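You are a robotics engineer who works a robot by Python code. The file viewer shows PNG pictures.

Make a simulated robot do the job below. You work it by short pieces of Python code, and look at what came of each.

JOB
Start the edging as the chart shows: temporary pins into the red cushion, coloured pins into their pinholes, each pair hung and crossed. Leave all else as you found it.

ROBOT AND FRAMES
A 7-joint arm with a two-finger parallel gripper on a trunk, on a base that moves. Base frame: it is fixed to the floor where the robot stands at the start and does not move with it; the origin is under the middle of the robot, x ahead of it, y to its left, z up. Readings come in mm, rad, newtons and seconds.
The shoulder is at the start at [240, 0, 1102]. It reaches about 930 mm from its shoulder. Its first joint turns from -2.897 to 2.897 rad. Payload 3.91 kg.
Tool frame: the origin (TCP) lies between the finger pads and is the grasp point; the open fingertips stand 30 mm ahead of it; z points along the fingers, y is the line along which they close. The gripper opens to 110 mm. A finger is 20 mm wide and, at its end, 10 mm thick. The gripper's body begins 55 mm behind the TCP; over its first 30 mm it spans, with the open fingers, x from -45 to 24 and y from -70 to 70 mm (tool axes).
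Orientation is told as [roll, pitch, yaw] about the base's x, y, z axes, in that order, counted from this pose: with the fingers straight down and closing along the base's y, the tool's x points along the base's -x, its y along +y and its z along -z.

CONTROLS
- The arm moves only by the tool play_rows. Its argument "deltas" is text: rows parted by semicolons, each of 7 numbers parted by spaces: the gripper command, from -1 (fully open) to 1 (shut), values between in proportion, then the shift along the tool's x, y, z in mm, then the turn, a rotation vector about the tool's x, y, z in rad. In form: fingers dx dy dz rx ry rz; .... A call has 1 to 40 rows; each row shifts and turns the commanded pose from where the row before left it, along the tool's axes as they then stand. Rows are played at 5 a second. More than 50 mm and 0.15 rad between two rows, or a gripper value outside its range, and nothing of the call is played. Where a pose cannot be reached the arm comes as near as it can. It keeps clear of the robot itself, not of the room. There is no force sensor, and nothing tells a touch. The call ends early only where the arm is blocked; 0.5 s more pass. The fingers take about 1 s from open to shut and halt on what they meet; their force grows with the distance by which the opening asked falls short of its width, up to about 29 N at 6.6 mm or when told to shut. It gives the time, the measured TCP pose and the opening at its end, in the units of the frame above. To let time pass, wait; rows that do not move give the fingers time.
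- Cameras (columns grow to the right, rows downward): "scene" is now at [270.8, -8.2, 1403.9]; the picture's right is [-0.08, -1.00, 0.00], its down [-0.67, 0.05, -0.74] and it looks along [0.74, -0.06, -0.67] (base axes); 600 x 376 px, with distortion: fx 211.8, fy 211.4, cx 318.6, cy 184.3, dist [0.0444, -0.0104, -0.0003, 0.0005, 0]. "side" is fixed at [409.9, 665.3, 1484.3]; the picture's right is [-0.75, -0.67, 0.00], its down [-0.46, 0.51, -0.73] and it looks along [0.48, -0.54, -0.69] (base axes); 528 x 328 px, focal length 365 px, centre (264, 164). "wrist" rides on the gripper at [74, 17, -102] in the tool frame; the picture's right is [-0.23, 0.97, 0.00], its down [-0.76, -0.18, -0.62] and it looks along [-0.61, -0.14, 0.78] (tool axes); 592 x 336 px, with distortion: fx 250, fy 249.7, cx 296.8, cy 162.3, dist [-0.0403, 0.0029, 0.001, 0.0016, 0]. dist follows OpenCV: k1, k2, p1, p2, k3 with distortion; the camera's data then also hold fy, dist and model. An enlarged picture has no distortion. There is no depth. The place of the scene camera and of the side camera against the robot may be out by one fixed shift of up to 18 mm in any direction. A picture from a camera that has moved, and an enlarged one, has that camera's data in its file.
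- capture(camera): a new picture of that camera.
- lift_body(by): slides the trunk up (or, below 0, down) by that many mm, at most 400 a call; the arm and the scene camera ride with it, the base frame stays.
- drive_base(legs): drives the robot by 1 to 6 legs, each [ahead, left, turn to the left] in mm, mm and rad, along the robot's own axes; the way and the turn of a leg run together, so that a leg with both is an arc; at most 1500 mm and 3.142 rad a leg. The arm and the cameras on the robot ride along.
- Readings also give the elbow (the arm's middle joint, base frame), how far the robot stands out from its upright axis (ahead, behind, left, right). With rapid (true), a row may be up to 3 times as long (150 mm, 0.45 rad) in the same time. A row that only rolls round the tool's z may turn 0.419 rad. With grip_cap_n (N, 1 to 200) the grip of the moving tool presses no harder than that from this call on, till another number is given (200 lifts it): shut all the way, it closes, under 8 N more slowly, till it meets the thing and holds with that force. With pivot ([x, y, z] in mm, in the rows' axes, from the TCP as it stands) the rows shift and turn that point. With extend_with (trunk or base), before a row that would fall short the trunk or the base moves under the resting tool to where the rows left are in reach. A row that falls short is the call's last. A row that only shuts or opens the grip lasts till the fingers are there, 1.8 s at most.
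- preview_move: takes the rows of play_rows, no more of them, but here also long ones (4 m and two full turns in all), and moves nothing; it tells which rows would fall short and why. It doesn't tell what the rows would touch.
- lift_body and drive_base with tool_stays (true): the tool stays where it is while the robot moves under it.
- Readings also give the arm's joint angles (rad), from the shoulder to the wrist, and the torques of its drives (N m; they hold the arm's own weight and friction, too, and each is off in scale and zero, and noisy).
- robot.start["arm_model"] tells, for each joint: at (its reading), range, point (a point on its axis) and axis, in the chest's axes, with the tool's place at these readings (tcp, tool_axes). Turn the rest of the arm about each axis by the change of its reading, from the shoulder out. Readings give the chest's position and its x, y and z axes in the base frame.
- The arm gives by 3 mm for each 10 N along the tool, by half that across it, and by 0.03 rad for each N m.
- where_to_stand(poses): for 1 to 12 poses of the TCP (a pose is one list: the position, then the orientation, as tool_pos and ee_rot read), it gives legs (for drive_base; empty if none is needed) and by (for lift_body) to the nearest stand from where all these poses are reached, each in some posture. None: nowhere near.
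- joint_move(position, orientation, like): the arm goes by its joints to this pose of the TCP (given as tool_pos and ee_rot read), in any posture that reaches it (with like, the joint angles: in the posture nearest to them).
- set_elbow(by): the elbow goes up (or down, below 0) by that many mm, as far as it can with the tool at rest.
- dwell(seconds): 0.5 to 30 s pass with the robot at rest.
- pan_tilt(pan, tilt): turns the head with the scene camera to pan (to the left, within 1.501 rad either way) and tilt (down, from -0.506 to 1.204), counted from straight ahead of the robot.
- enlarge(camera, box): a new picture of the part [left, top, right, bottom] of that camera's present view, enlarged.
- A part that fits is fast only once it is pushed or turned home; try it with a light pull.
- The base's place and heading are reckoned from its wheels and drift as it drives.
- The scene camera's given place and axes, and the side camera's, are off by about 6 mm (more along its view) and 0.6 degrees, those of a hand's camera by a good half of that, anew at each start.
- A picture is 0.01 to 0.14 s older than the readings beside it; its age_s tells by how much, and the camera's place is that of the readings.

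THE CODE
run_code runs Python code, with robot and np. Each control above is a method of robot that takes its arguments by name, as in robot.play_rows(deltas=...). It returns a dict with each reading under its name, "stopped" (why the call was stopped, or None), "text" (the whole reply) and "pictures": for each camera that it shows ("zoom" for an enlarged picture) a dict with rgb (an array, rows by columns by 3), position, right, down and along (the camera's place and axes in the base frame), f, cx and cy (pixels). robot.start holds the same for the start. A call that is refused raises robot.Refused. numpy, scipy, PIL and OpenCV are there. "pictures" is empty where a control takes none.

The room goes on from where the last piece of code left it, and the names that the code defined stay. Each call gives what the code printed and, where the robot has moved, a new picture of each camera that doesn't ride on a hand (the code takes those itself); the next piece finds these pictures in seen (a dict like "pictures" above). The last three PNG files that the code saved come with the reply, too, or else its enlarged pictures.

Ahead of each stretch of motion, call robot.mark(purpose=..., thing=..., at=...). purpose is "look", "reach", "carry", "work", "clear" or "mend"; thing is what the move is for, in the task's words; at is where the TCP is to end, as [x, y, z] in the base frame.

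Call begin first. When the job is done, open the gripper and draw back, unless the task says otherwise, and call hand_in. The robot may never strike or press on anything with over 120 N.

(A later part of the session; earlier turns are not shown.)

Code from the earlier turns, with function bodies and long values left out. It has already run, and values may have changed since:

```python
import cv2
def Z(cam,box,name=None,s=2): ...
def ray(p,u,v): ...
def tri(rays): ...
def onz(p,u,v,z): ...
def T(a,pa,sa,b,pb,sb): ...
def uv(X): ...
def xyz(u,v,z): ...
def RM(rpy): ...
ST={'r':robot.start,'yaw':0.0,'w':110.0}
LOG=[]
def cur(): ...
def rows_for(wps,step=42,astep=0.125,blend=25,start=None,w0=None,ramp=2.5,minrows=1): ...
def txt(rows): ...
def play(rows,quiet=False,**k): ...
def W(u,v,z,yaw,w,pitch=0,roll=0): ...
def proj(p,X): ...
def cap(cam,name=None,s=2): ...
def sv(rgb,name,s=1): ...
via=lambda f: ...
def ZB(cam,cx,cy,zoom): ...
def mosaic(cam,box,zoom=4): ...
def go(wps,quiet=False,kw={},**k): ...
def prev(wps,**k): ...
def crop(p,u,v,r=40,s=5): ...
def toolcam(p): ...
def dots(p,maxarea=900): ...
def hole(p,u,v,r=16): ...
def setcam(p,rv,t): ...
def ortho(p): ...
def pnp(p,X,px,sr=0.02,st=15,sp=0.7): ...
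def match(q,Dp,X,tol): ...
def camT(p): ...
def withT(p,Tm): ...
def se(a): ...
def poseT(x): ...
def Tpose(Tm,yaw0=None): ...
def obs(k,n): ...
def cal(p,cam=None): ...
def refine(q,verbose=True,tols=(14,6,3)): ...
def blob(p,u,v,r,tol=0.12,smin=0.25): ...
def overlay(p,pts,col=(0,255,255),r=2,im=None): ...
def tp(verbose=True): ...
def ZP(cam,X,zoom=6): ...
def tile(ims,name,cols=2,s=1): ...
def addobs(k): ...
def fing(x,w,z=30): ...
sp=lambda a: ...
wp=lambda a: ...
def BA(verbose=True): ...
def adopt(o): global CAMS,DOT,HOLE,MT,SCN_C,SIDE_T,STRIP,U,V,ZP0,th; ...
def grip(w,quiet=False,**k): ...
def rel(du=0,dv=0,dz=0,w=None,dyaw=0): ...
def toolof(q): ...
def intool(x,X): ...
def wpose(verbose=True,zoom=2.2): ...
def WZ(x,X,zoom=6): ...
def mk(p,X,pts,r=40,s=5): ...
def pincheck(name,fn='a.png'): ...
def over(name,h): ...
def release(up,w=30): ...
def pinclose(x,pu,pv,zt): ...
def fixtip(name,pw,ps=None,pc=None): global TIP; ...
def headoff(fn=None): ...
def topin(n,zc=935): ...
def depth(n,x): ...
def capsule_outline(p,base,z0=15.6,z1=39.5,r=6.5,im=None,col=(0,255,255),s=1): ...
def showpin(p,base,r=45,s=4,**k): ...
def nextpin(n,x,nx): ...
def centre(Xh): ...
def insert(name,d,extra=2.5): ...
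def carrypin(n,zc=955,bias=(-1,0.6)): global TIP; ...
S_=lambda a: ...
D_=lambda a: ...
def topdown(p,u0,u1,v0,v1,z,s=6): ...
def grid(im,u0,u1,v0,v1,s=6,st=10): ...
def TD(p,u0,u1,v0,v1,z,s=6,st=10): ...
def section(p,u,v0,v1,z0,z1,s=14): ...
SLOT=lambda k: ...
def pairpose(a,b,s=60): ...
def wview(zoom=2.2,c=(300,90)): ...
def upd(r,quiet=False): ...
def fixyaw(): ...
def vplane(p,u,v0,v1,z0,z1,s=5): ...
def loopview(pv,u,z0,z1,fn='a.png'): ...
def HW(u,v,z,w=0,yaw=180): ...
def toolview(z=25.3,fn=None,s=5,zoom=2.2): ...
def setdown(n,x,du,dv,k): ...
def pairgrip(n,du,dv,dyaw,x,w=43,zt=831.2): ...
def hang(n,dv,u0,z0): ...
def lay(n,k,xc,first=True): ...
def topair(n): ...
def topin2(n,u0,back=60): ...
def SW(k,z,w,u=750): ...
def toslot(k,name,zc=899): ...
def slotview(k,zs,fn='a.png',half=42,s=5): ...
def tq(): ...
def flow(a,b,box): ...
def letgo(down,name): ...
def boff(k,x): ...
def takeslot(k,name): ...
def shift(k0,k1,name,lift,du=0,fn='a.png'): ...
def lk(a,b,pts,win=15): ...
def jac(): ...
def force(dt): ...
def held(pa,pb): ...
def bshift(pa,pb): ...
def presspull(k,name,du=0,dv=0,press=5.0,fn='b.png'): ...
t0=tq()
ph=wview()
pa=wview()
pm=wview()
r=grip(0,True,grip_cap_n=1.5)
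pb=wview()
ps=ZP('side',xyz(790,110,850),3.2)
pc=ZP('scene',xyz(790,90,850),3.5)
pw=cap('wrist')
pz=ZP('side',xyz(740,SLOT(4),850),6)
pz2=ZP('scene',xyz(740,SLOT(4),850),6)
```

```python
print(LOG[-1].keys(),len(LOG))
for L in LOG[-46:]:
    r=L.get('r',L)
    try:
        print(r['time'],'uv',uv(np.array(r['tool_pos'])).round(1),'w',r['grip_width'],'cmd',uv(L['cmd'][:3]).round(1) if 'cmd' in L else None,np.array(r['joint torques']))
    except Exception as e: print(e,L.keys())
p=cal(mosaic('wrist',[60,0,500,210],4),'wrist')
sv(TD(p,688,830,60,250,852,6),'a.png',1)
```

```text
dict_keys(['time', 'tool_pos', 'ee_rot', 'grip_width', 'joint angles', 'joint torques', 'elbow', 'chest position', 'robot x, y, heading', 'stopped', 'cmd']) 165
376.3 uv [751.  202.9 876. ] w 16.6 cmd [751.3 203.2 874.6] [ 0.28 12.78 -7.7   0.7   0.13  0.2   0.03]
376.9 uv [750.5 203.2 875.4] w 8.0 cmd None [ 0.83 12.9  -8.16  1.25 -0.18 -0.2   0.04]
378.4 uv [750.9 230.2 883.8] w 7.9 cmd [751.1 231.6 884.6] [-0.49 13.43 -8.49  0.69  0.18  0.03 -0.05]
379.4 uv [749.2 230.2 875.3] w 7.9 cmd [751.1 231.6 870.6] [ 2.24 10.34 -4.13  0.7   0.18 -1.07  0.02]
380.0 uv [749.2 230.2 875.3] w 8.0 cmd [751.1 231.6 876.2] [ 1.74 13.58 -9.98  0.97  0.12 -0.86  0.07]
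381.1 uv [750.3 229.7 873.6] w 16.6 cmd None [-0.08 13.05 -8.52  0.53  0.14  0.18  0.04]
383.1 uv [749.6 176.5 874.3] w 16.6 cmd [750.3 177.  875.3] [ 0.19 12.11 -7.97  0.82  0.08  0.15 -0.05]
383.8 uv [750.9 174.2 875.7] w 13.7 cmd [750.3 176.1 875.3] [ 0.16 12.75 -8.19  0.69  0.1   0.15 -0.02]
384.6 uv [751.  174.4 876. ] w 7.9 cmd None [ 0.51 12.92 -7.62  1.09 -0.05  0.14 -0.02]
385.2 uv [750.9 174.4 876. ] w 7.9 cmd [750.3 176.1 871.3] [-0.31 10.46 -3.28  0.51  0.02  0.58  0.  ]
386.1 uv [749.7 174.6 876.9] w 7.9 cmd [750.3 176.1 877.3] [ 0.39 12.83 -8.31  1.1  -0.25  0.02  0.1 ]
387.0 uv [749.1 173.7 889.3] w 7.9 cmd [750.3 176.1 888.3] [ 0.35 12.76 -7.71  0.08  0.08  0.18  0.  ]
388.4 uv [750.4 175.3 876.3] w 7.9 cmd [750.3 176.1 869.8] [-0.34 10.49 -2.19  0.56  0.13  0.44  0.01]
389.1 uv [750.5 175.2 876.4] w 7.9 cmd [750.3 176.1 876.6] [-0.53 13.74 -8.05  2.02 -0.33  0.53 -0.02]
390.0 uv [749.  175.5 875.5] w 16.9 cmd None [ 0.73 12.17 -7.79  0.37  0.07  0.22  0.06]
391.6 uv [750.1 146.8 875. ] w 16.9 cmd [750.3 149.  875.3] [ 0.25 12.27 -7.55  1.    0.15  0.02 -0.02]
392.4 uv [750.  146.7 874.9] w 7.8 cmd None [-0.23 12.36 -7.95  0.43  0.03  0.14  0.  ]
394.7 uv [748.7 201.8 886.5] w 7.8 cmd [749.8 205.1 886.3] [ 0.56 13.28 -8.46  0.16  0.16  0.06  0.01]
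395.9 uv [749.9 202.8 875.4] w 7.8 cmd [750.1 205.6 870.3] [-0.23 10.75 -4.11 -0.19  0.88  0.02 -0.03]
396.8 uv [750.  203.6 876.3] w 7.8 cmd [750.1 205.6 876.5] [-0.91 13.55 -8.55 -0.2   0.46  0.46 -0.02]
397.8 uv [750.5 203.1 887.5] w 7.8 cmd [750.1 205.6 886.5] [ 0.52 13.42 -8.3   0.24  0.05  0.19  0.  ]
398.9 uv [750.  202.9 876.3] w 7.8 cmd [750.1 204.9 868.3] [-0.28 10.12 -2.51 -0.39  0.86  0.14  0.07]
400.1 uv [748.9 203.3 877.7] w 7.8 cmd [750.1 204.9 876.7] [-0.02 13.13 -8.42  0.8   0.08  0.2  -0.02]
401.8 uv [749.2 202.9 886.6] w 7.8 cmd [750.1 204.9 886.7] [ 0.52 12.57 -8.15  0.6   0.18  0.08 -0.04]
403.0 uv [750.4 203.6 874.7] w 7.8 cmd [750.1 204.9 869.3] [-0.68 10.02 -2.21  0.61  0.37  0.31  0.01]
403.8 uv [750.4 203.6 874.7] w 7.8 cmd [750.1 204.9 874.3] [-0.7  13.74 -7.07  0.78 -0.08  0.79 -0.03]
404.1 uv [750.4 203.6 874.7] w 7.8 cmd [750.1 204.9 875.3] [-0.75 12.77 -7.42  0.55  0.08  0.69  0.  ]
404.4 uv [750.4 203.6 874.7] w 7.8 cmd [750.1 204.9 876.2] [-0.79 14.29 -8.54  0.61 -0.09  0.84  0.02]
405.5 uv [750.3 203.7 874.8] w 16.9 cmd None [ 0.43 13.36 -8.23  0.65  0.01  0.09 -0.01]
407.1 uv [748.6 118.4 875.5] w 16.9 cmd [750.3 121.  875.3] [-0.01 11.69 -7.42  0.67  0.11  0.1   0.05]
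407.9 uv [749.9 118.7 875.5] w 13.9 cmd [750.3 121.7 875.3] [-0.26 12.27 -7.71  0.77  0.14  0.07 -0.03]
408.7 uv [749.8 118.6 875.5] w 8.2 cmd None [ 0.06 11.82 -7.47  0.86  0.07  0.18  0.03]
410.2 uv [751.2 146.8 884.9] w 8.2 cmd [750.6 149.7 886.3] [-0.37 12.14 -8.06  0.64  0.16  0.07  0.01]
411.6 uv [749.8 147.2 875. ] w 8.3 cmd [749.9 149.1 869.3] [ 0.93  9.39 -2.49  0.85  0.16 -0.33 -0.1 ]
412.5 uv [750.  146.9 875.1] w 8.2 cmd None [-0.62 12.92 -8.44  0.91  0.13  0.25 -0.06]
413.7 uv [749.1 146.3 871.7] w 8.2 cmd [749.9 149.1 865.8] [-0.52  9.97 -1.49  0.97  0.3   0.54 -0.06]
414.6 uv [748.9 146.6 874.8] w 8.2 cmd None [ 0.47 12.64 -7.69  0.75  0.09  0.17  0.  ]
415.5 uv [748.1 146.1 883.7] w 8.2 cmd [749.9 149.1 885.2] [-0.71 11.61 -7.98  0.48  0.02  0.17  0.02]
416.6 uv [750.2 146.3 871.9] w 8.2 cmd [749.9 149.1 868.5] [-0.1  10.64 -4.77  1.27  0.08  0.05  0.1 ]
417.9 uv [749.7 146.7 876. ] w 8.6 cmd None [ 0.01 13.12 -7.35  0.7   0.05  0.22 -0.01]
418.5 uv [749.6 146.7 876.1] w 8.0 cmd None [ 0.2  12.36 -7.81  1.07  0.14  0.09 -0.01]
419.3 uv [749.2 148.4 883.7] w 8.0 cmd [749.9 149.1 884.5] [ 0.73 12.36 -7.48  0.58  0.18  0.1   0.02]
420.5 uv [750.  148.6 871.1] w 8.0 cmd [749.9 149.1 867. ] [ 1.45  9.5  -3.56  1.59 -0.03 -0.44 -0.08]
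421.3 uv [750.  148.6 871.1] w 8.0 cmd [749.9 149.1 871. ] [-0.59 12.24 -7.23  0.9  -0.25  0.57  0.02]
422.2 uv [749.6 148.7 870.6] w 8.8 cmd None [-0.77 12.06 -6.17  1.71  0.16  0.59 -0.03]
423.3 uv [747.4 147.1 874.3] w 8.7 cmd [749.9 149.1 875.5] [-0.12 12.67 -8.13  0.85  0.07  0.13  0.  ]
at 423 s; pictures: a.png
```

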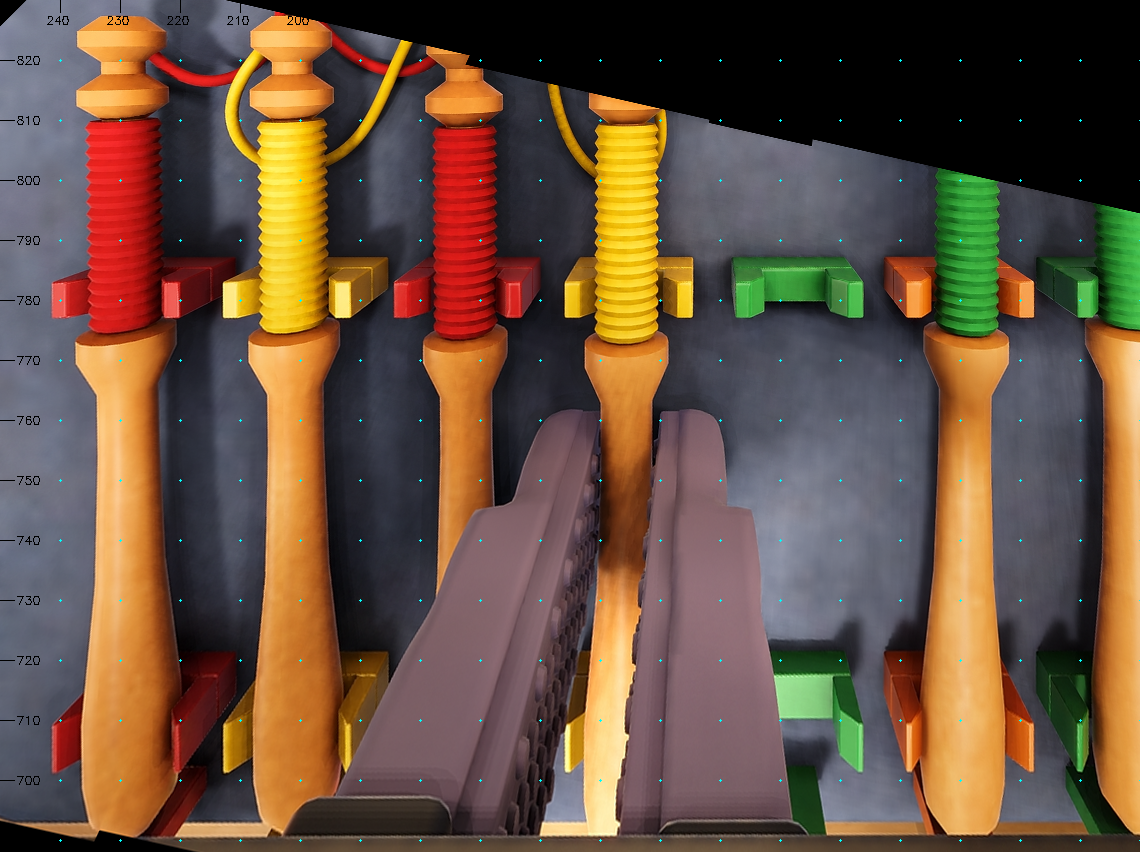

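```python
p=cal(mosaic('wrist',[60,0,360,150],6),'wrist')
sv(TD(p,762,830,130,245,850.7,12,5),'a.png',1)
sv(TD(p,762,830,130,245,854,12,5),'b.png',1)
ps=ZP('side',xyz(790,SLOT(2),850),6);ps2=ZP('side',xyz(715,SLOT(2),850),6)
tile([ps,ps2],'c.png',2,1.8)
```

```text
at 423 s; pictures: a.png, b.png, c.png
```

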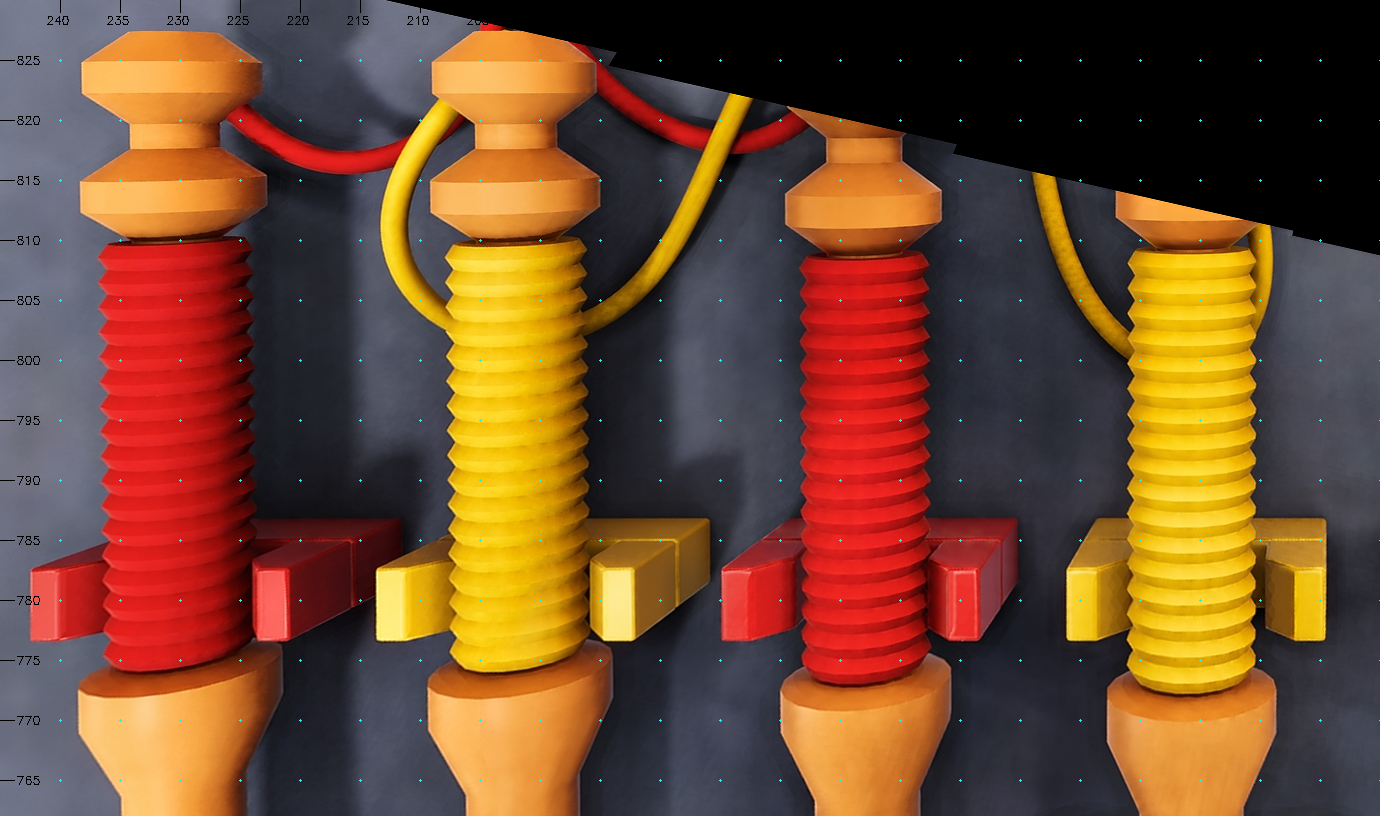

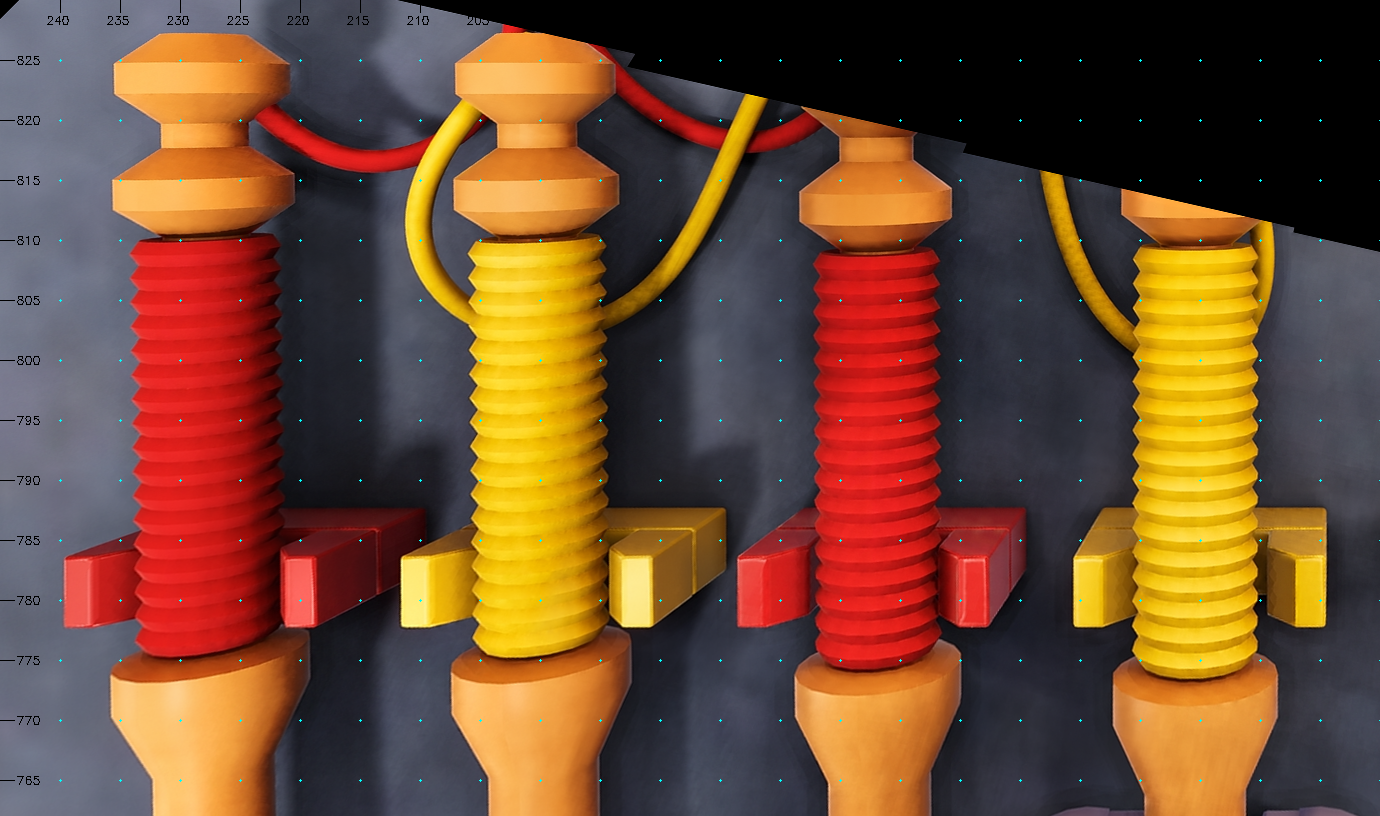

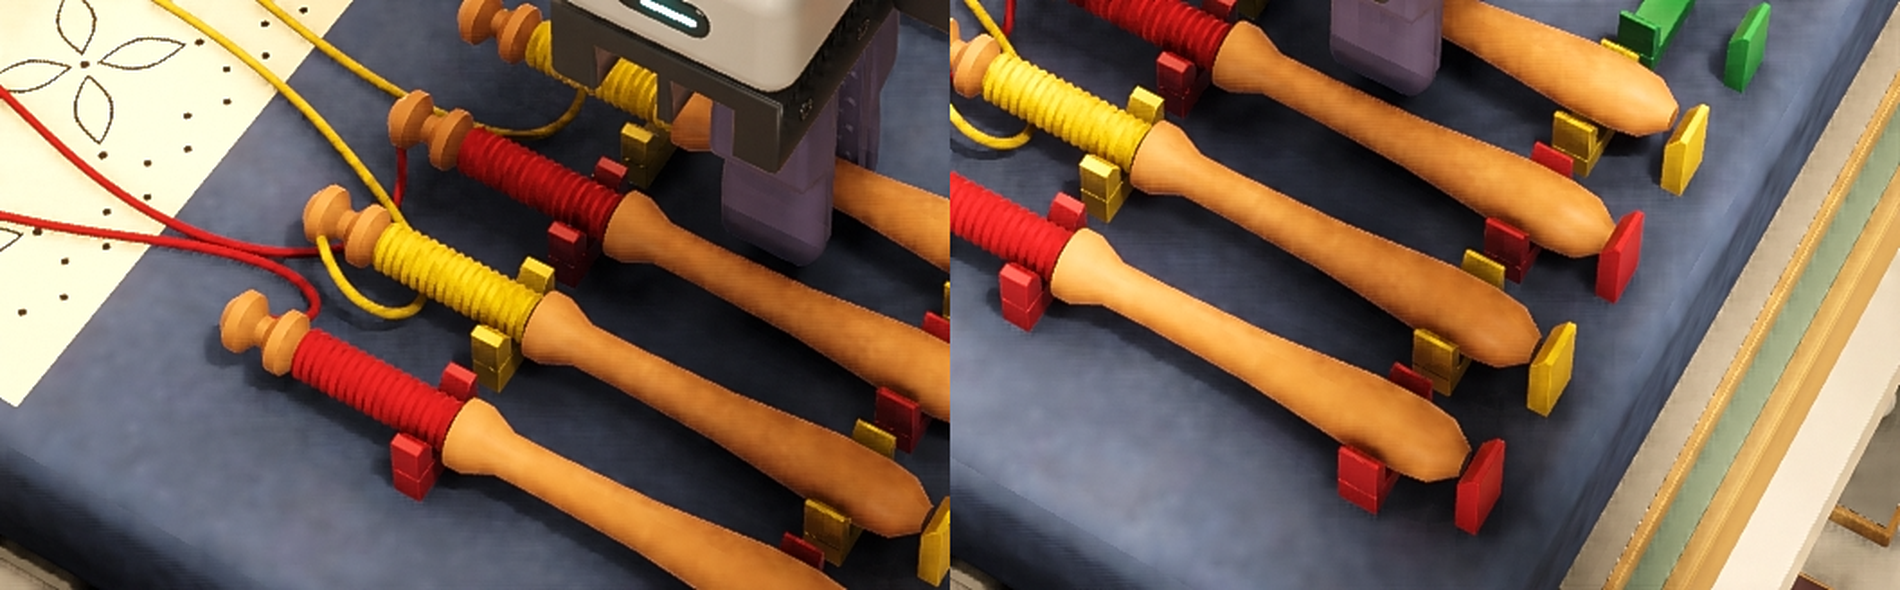

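```python
ps=ZP('side',xyz(785,SLOT(2),850),6)
print(uv(ps['position']),uv(p['position']))
tile([TD(ps,762,830,130,245,850.7,8,5),TD(ps,762,830,130,245,854,8,5)],'a.png',1)
```

```text
[ 535.    573.43 1483.23] [820.7  133.77 978.46]
at 423 s; pictures: a.png
```

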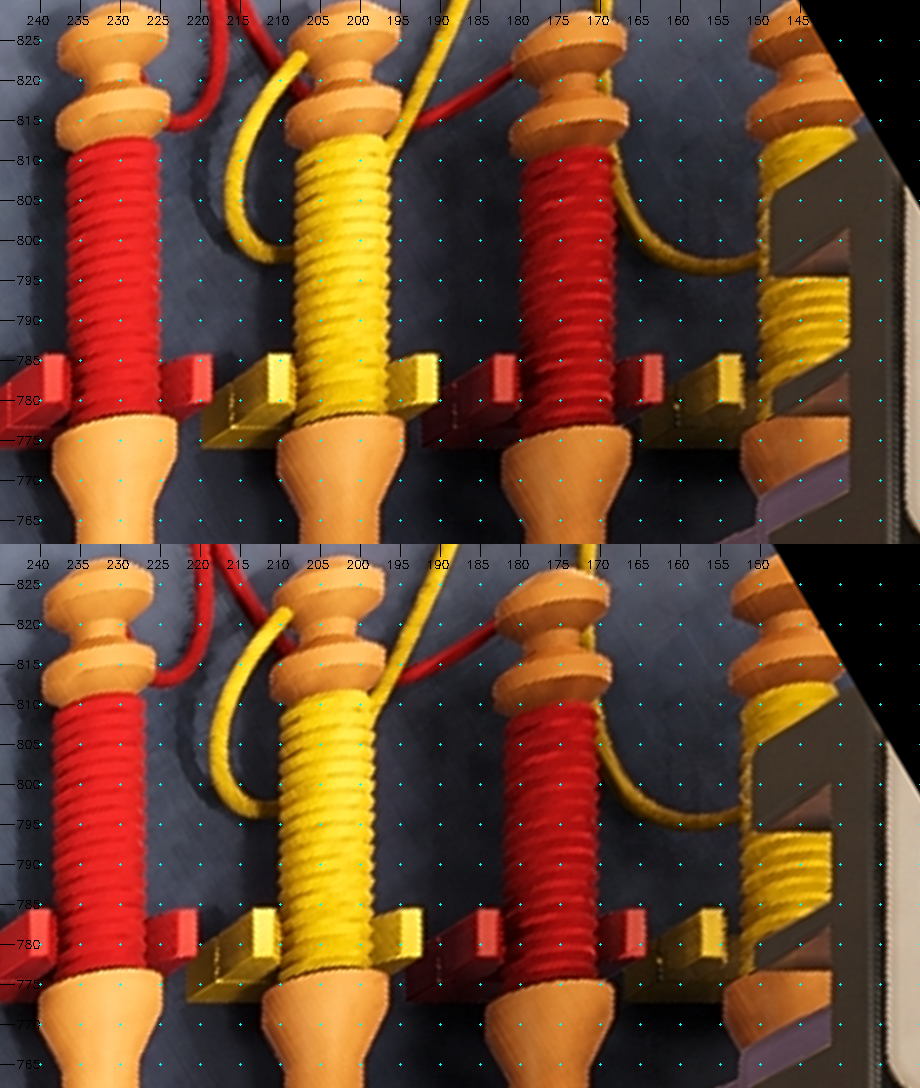

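```python
x=tp()
ps=ZP('side',xyz(750,SLOT(4),845),6);pc=ZP('scene',xyz(750,SLOT(4),845),6)
ims=[]
for q in (ps,pc):
    c=proj(q,xyz(750,SLOT(4),845))[0];s=5;x0,y0=int(c[0]-80),int(c[1]-70)
    im=cv2.resize(q['rgb'][y0:y0+140,x0:x0+160],None,fx=s,fy=s,interpolation=cv2.INTER_CUBIC)
    im=np.clip(255*(im/255.)**0.6,0,255).astype(np.uint8)
    t=uv(x[:3])
    for zz,col in ((t[2]-30,(0,255,0)),(838.5,(255,255,0))):
        for sg in (1,-1):
            P=np.array([xyz(t[0]+a,t[1]+sg*b,zz) for a,b in ((-10,4.35),(10,4.35),(10,14.35),(-10,14.35))])
            cv2.polylines(im,[((proj(q,P)-[x0,y0])*s).astype(np.int32)],True,col,1)
    ims.append(im)
tile(ims,'a.png',2)
```

```text
true uv [748.25 145.33 874.57] rpy mrad [-1.02  0.61] yaw 180.07 | true-cmd [-1.65 -3.8  -0.93] [-1.02  0.61  1.28]
at 423 s; pictures: a.png
```

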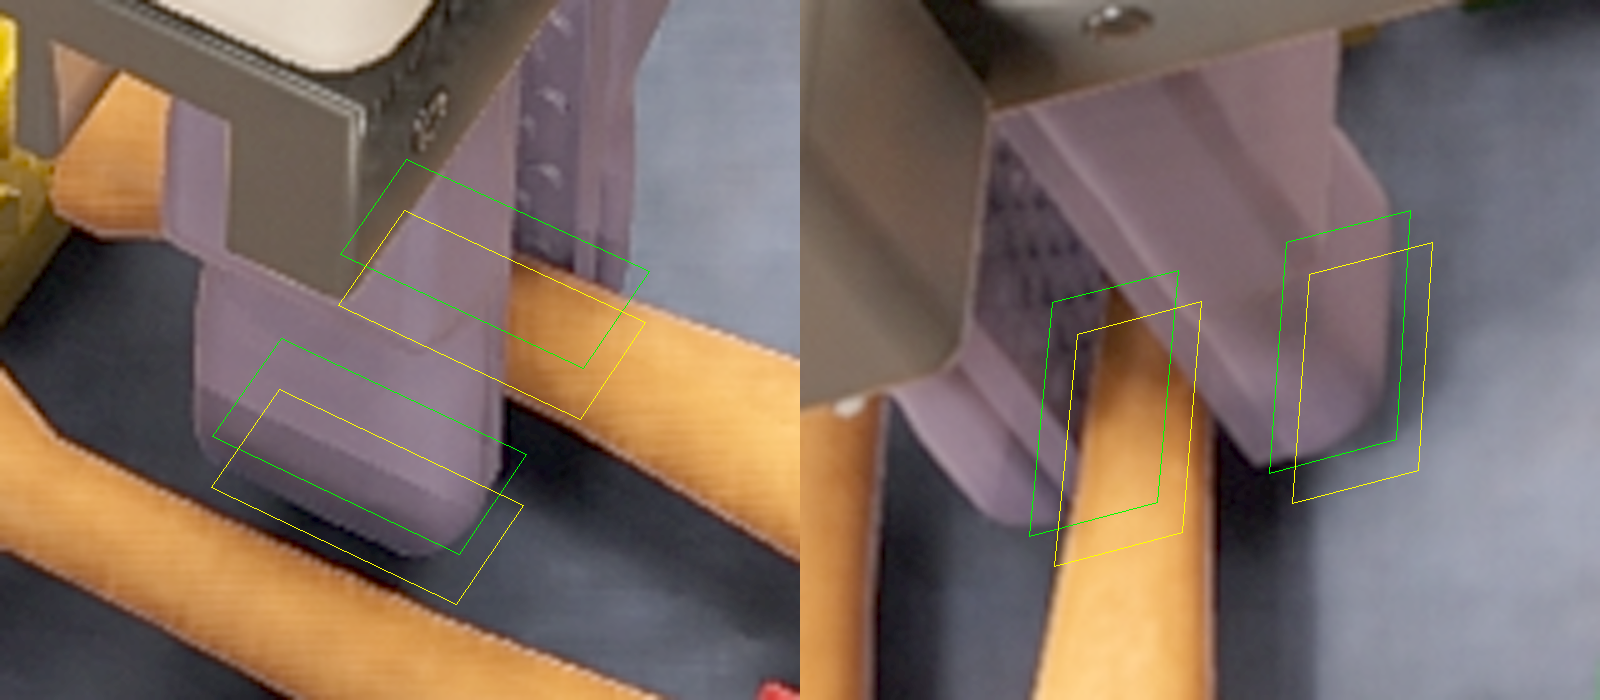

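```python
robot.mark(purpose='mend',thing='yellow bobbin: fresh grip, lift clear of its clip',at=list(xyz(750,SLOT(4),889)))
grip(13,True,grip_cap_n=200);r=grip(0,True);print(r['grip_width'])
ST['z0']=ST['cmd'][2];ST['tq0']=tq();x=tp()
p0=cal(mosaic('wrist',[150,0,380,150],6),'wrist');sv(TD(p0,762,830,125,215,851.5,12,5),'a.png',1)
```

```text
7.7
true uv [748.66 145.26 874.66] rpy mrad [-1.02  0.76] yaw 180.07 | true-cmd [-1.24 -3.88 -0.84] [-1.02  0.76  1.25]
at 425 s; pictures: scene, side, a.png
```

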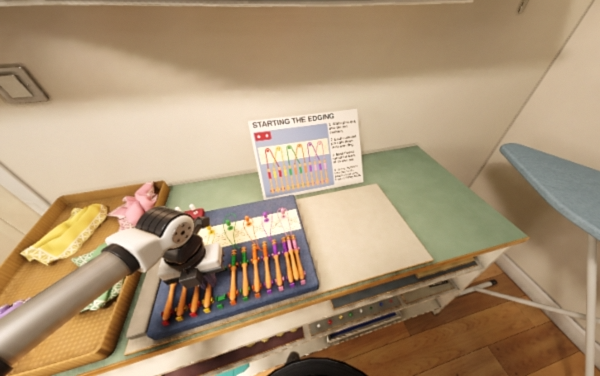

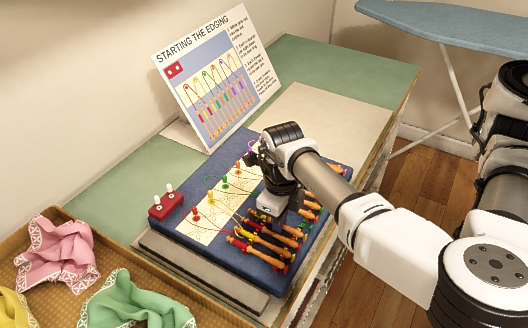

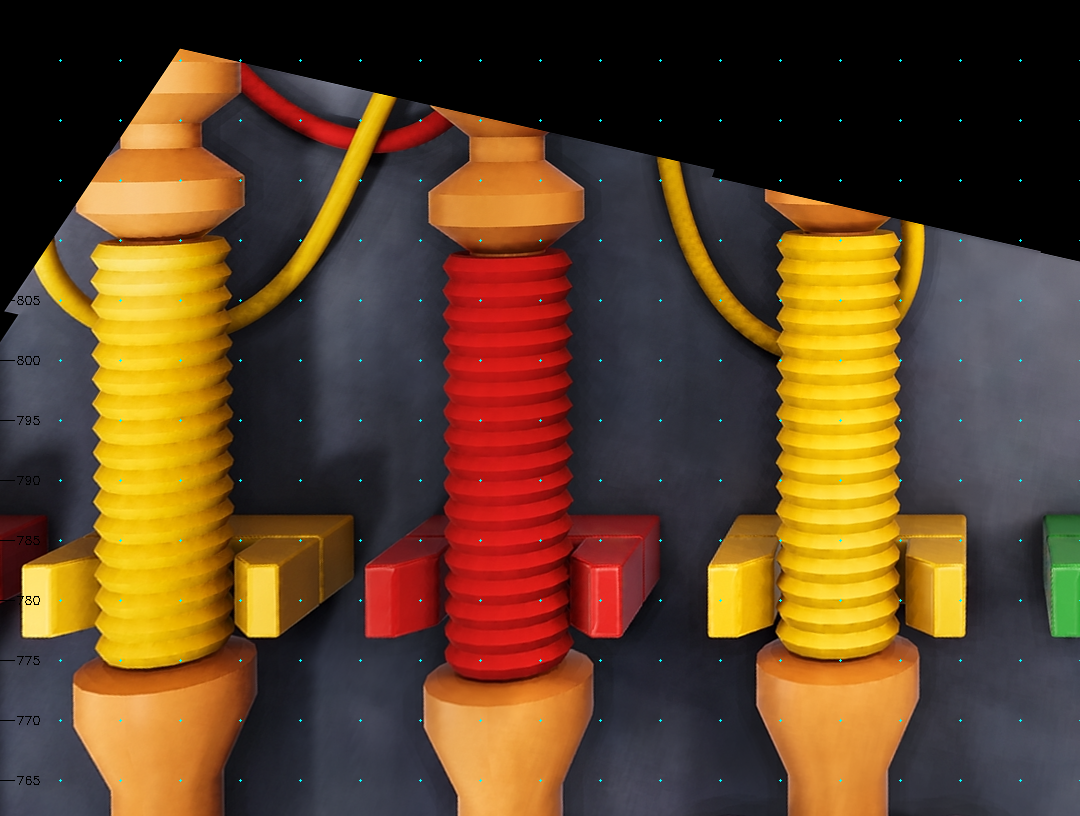

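```python
def rect(p,k,z=851.5,s=12):
    v=SLOT(k)-1.5;return topdown(p,762,815,v-45,v+45,z,s)
def tmatch(a,b,box,m=40):
    x0,y0,x1,y1=[int(t) for t in box];T=a[y0:y1,x0:x1].astype(np.float32);X0,Y0=max(x0-m,0),max(y0-m,0)
    S=b[Y0:y1+m,X0:x1+m].astype(np.float32);R=cv2.matchTemplate(S,T,cv2.TM_CCOEFF_NORMED);j,i=np.unravel_index(R.argmax(),R.shape)
    def sub(a,b,c): return 0.5*(a-c)/(a-2*b+c)
    dx=sub(*R[j,i-1:i+2]) if 0<i<R.shape[1]-1 else 0;dy=sub(*R[j-1:j+2,i]) if 0<j<R.shape[0]-1 else 0
    return np.array([X0+i+dx-x0,Y0+j+dy-y0]),R.max()
def hz(): return cal(ZB('wrist',300,72,2.6),'wrist')
def bmove(pa,pb,k):
    a,b=rect(pa,k),rect(pb,k)
    cl=(tmatch(a,b,(395,320,470,475))[0]+tmatch(a,b,(610,320,685,475))[0])/2
    col=tmatch(a,b,(470,455,610,560))[0];top=tmatch(a,b,(470,35,610,95))[0]
    f=lambda d:np.array([-d[1],-d[0]])/12
    return f(col-cl),f(top-cl)
pr=hz();sv(rect(pr,4),'a.png')
t0=tq()
go([rel(0.4,0,14)],step=10,ramp=1.5,quiet=True);t0=(t0+tq())/2
robot.mark(purpose='work',thing='yellow bobbin: press till it clicks',at=list(xyz(750,SLOT(4),873)))
go([rel(0,0,-15.5)],step=7,ramp=1.5,quiet=True);PS=[]
for d in (0,1.5,1.5,1.5):
    if d: go([rel(0,0,-d)],quiet=True)
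    q=hz();PS.append(q);m=bmove(pr,q,4)
    print('depth %.1f'%(ST['z0']-ST['cmd'][2]),'F',force(tq()-t0).round(1),'collar',m[0].round(2),'top',m[1].round(2),'read',uv(np.array(ST['r']['tool_pos'])).round(1),tq())
tile([rect(q,4)[:,300:780] for q in PS],'b.png',4)
```

```text
depth 1.5 F [ 0.1  0.6 -6.3] collar [0.1  0.26] top [0.11 0.23] read [748.9 147.2 875.6] [ 0.29 11.34 -5.61  0.44  0.18  0.19 -0.05]
depth 3.0 F [ 0.7  0.3 -6.8] collar [0.1  0.27] top [0.11 0.26] read [748.9 147.2 875.6] [ 0.5  11.37 -5.61  0.85  0.27  0.02 -0.03]
depth 4.5 F [  1.2  -0.2 -12.3] collar [0.1  0.27] top [0.1  0.25] read [748.9 147.2 875.6] [ 1.01 10.08 -3.94  0.66  0.22 -0.09 -0.08]
depth 6.0 F [  1.5  -0.2 -14. ] collar [0.1  0.27] top [0.11 0.25] read [748.9 147.2 875.5] [ 0.98  9.85 -3.42  0.59  0.23 -0.16 -0.04]
at 428 s; pictures: scene, side, a.png, b.png
```

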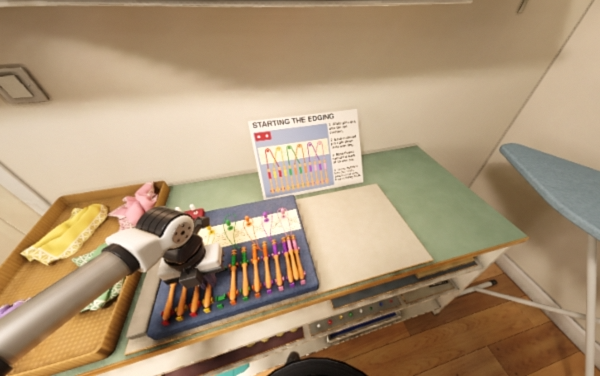

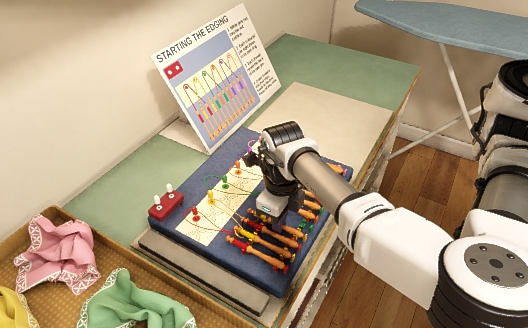

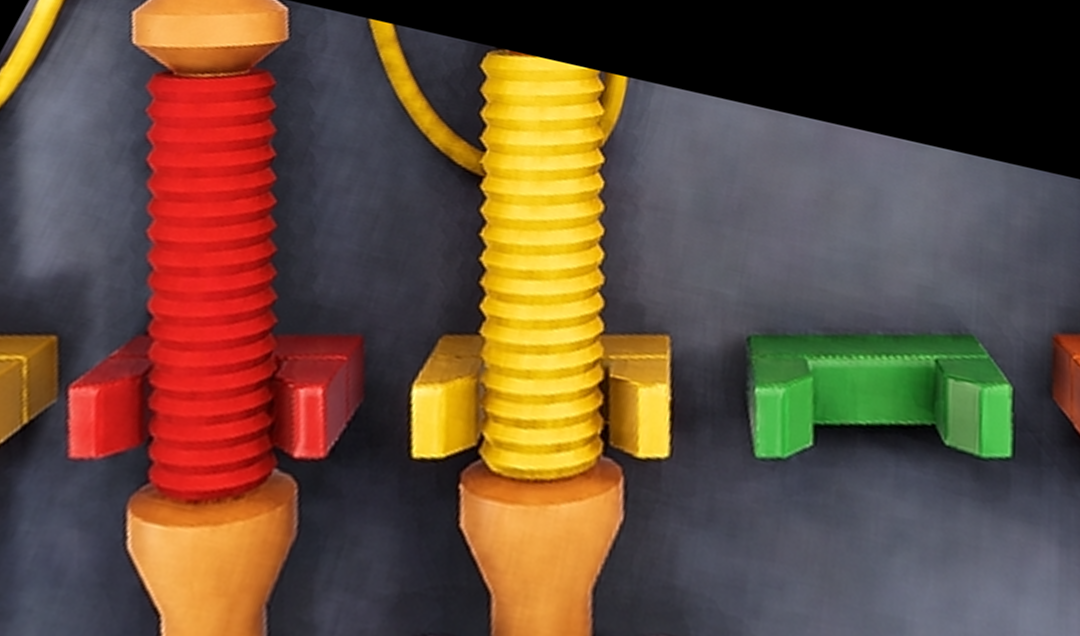

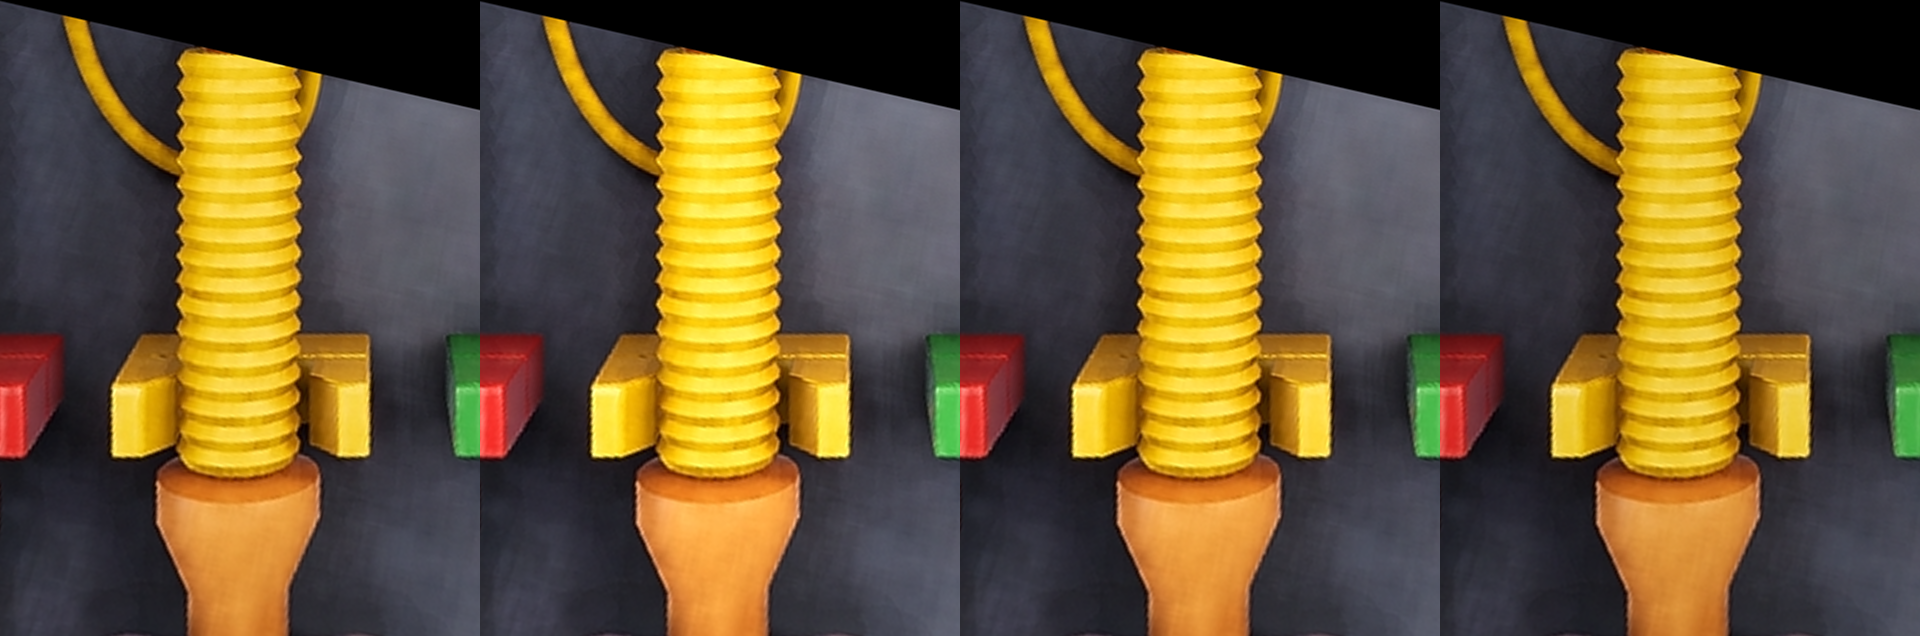

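```python
def slip(pa,pb):
    # hand sink between two zoomed wrist pictures, from the scale of the static scene
    g=lambda p:cv2.cvtColor(p['rgb'],cv2.COLOR_RGB2GRAY)
    m=np.zeros(pa['rgb'].shape[:2],np.uint8);m[20:325,10:210]=1;m[20:325,400:585]=1
    P=cv2.goodFeaturesToTrack(g(pa),120,0.02,8,mask=m);Q,st,er=cv2.calcOpticalFlowPyrLK(g(pa),g(pb),P,None,winSize=(15,15),maxLevel=2)
    M,_=cv2.estimateAffinePartial2D(P[st==1],Q[st==1],ransacReprojThreshold=1.0)
    return (1-np.hypot(M[0,0],M[0,1]))*150
print([round(slip(pr,q),2) for q in PS])
for d in (1.0,1.0):
    go([rel(0,0,-d)],quiet=True)
    q=hz();PS.append(q);m=bmove(pr,q,4)
    print('depth %.1f'%(ST['z0']-ST['cmd'][2]),'F',force(tq()-t0).round(1),'collar',m[0].round(2),'top',m[1].round(2),'rise %.2f'%slip(pr,q),'read',uv(np.array(ST['r']['tool_pos'])).round(1),tq())
    if abs(m[0][0]-0.1)>0.2 or slip(pr,q)<-1: break
```

```text
[np.float64(-0.17), np.float64(0.01), np.float64(-0.1), np.float64(-0.12)]
depth 7.0 F [  2.1  -0.5 -17.1] collar [0.11 0.26] top [0.11 0.26] rise -0.14 read [748.9 147.1 875.5] [ 1.22  9.28 -2.56  1.    0.32 -0.31 -0.04]
depth 8.0 F [  1.5  -0.2 -16.7] collar [0.05 0.27] top [0.46 0.24] rise -0.72 read [749.5 147.  873.9] [ 0.64  9.42 -2.54  1.06  0.27 -0.21 -0.12]
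at 428 s; pictures: scene, side, 970_zoom.png, 972_zoom.png
```

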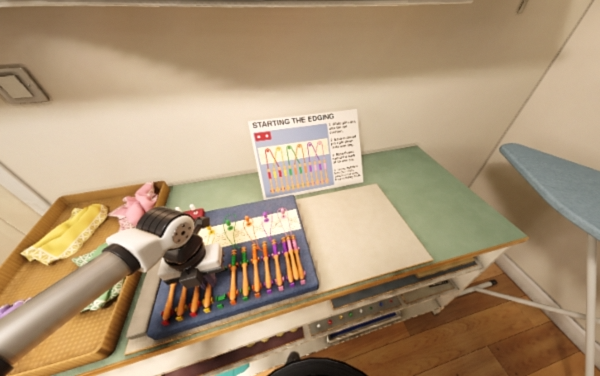

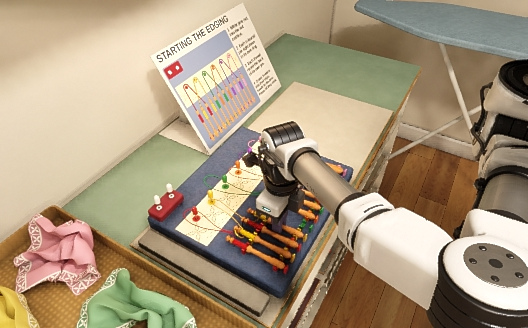

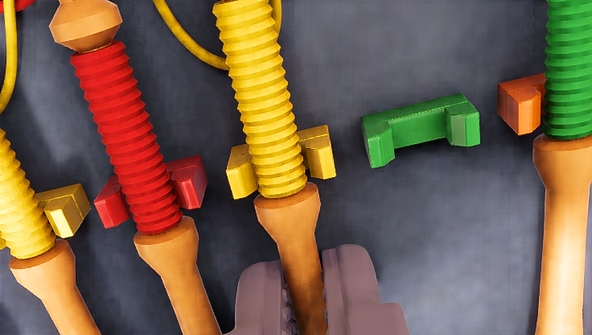

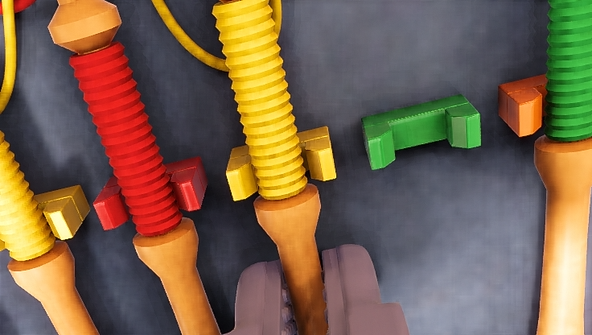

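```python
robot.mark(purpose='clear',thing='yellow bobbin',at=list(xyz(750,SLOT(4),874)))
go([rel(0,0,6.0)],step=4,ramp=1,quiet=True);q=hz();m=bmove(pr,q,4)
print('eased: F',force(tq()-t0).round(1),'collar',m[0].round(2),'top',m[1].round(2),'rise %.2f'%slip(pr,q),tq())
grip(17,True);q2=hz();m=bmove(pr,q2,4)
print('open: F',force(tq()-t0).round(1),'collar',m[0].round(2),'top',m[1].round(2),'rise %.2f'%slip(pr,q2),tq())
p1=cal(mosaic('wrist',[150,0,380,150],6),'wrist');sv(TD(p1,762,830,125,215,851.5,12,5),'a.png',1)
```

```text
eased: F [ 0.2 -0.1 -1.2] collar [0.06 0.27] top [0.5  0.29] rise -0.84 [-0.3  11.95 -7.42  0.98  0.08  0.03 -0.01]
open: F [-0.1  0.1 -0.1] collar [-0.65 -0.22] top [ 0.47 -0.39] rise -1.67 [ 0.01 11.66 -7.91  0.6   0.1   0.18  0.02]
at 430 s; pictures: scene, side, a.png
```

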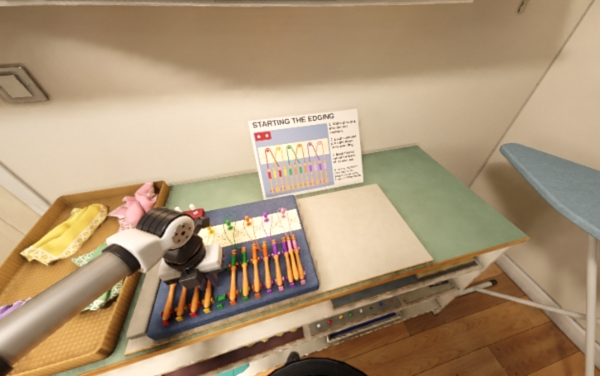

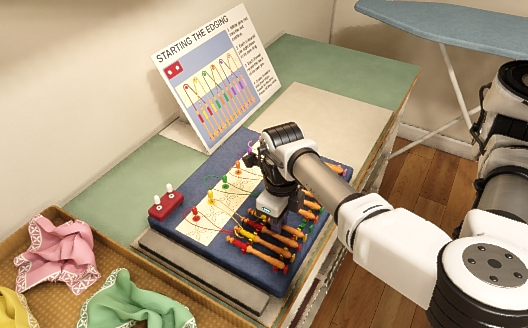

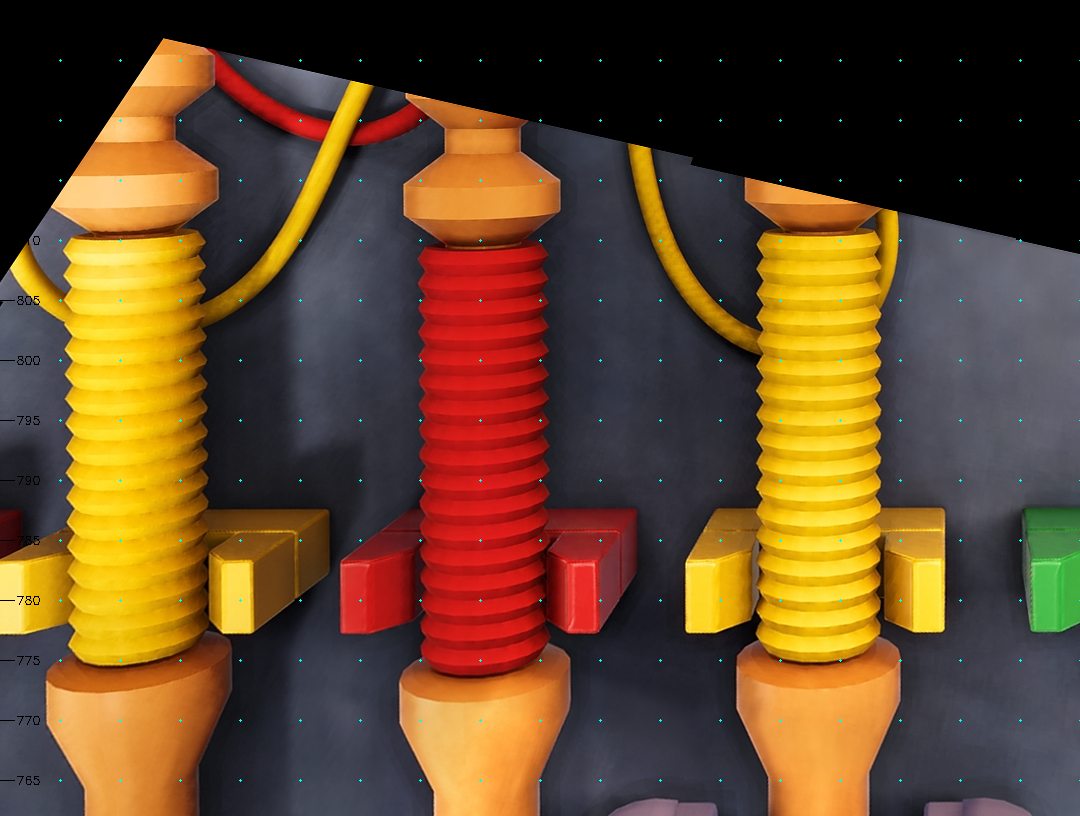

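```python
def gmag(a):
    a=cv2.GaussianBlur(a.astype(np.float32),(0,0),1.5);a=np.log(a+25)
    g=np.sqrt((cv2.Sobel(a,cv2.CV_32F,1,0)**2+cv2.Sobel(a,cv2.CV_32F,0,1)**2).sum(2));return np.sqrt(g)
REF=rect(q2,4);REFG=gmag(REF)
def nom(k,p=None):
    p=p or hz();b=gmag(rect(p,k))
    c1,s1=tmatch(REFG,b,(400,365,470,475),48);c2,s2=tmatch(REFG,b,(615,365,690,475),48);co,s3=tmatch(REFG,b,(450,470,635,600),60)
    d=co-(c1+c2)/2;return np.array([-d[1],-d[0]])/12,np.round([s1,s2,s3],2),(c1-c2).round(1)
print(nom(4,q2),nom(4,pr),nom(4,q))
def press(k,name,du=0,dv=0,depth=6.0,fn='b.png'):
    robot.mark(purpose='work',thing=name+': press till it clicks',at=list(xyz(750,SLOT(k),873)))
    h=ST['cmd'][2]-ST['z0'];t0=ST['tq0']
    go(([rel(du,dv,-3)] if h>6 else [])+[rel(du,dv,-h-depth)],blend=2,step=6,ramp=1.5,quiet=True);F1=force(tq()-t0);pa=hz()
    robot.mark(purpose='clear',thing=name,at=list(ST['cmd'][:3]+[0,0,depth-1.8]))
    d=depth-1.8;play([[1,0,0,-d*0.6,0,0,0],[1,0,0,-d*0.4,0,0,0],[1-17/55,0,0,0,0,0,0]],True);ST['cmd'][:3]+=RM(ST['cmd'][3:])@[0,0,-d]
    pb=hz();a,b=nom(k,pa),nom(k,pb)
    print(name,'F',F1.round(1),'pressed',a[0].round(2),'released',b[0].round(2),b[1],b[2],'moved',bmove(pa,pb,k)[0].round(2))
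    ST['pp']=(pa,pb);tile([rect(pa,k)[:,100:980],rect(pb,k)[:,100:980]],fn,2)
    return b[0]
takeslot(3,'red bobbin');print('before',nom(3))
robot.mark(purpose='mend',thing='red bobbin: lift clear of its clip',at=list(xyz(750,SLOT(3),888)))
go([rel(0.4,0,13)],step=10,ramp=1.5,quiet=True)
press(3,'red bobbin')
```

```text
(array([-0., -0.]), array([1., 1., 1.], dtype=float32), array([-0.,  0.])) (array([0.65, 0.18]), array([0.82, 0.96, 0.95], dtype=float32), array([ 0.5, -0.7])) (array([0.73, 0.43]), array([0.74, 0.96, 0.95], dtype=float32), array([-1.7, -0.4]))
true uv [747.85 174.65 873.88] rpy mrad [-1.08 -2.11] yaw 180.15 | true-cmd [-2.45 -2.39 -1.42] [-1.08 -2.11  2.55]
bobbin y in tool 0.80 width 9.8
w 8.0
before (array([-0.5, -0.1]), array([0.71, 0.88, 0.91], dtype=float32), array([ 0.5, -0.3]))
red bobbin F [  2.4  -1.6 -12.8] pressed [ 0.01 -0.01] released [-0.1   0.08] [0.78 0.89 0.89] [-1.2 -0.7] moved [-0.07  0.08]
at 437 s; pictures: scene, side, b.png
```

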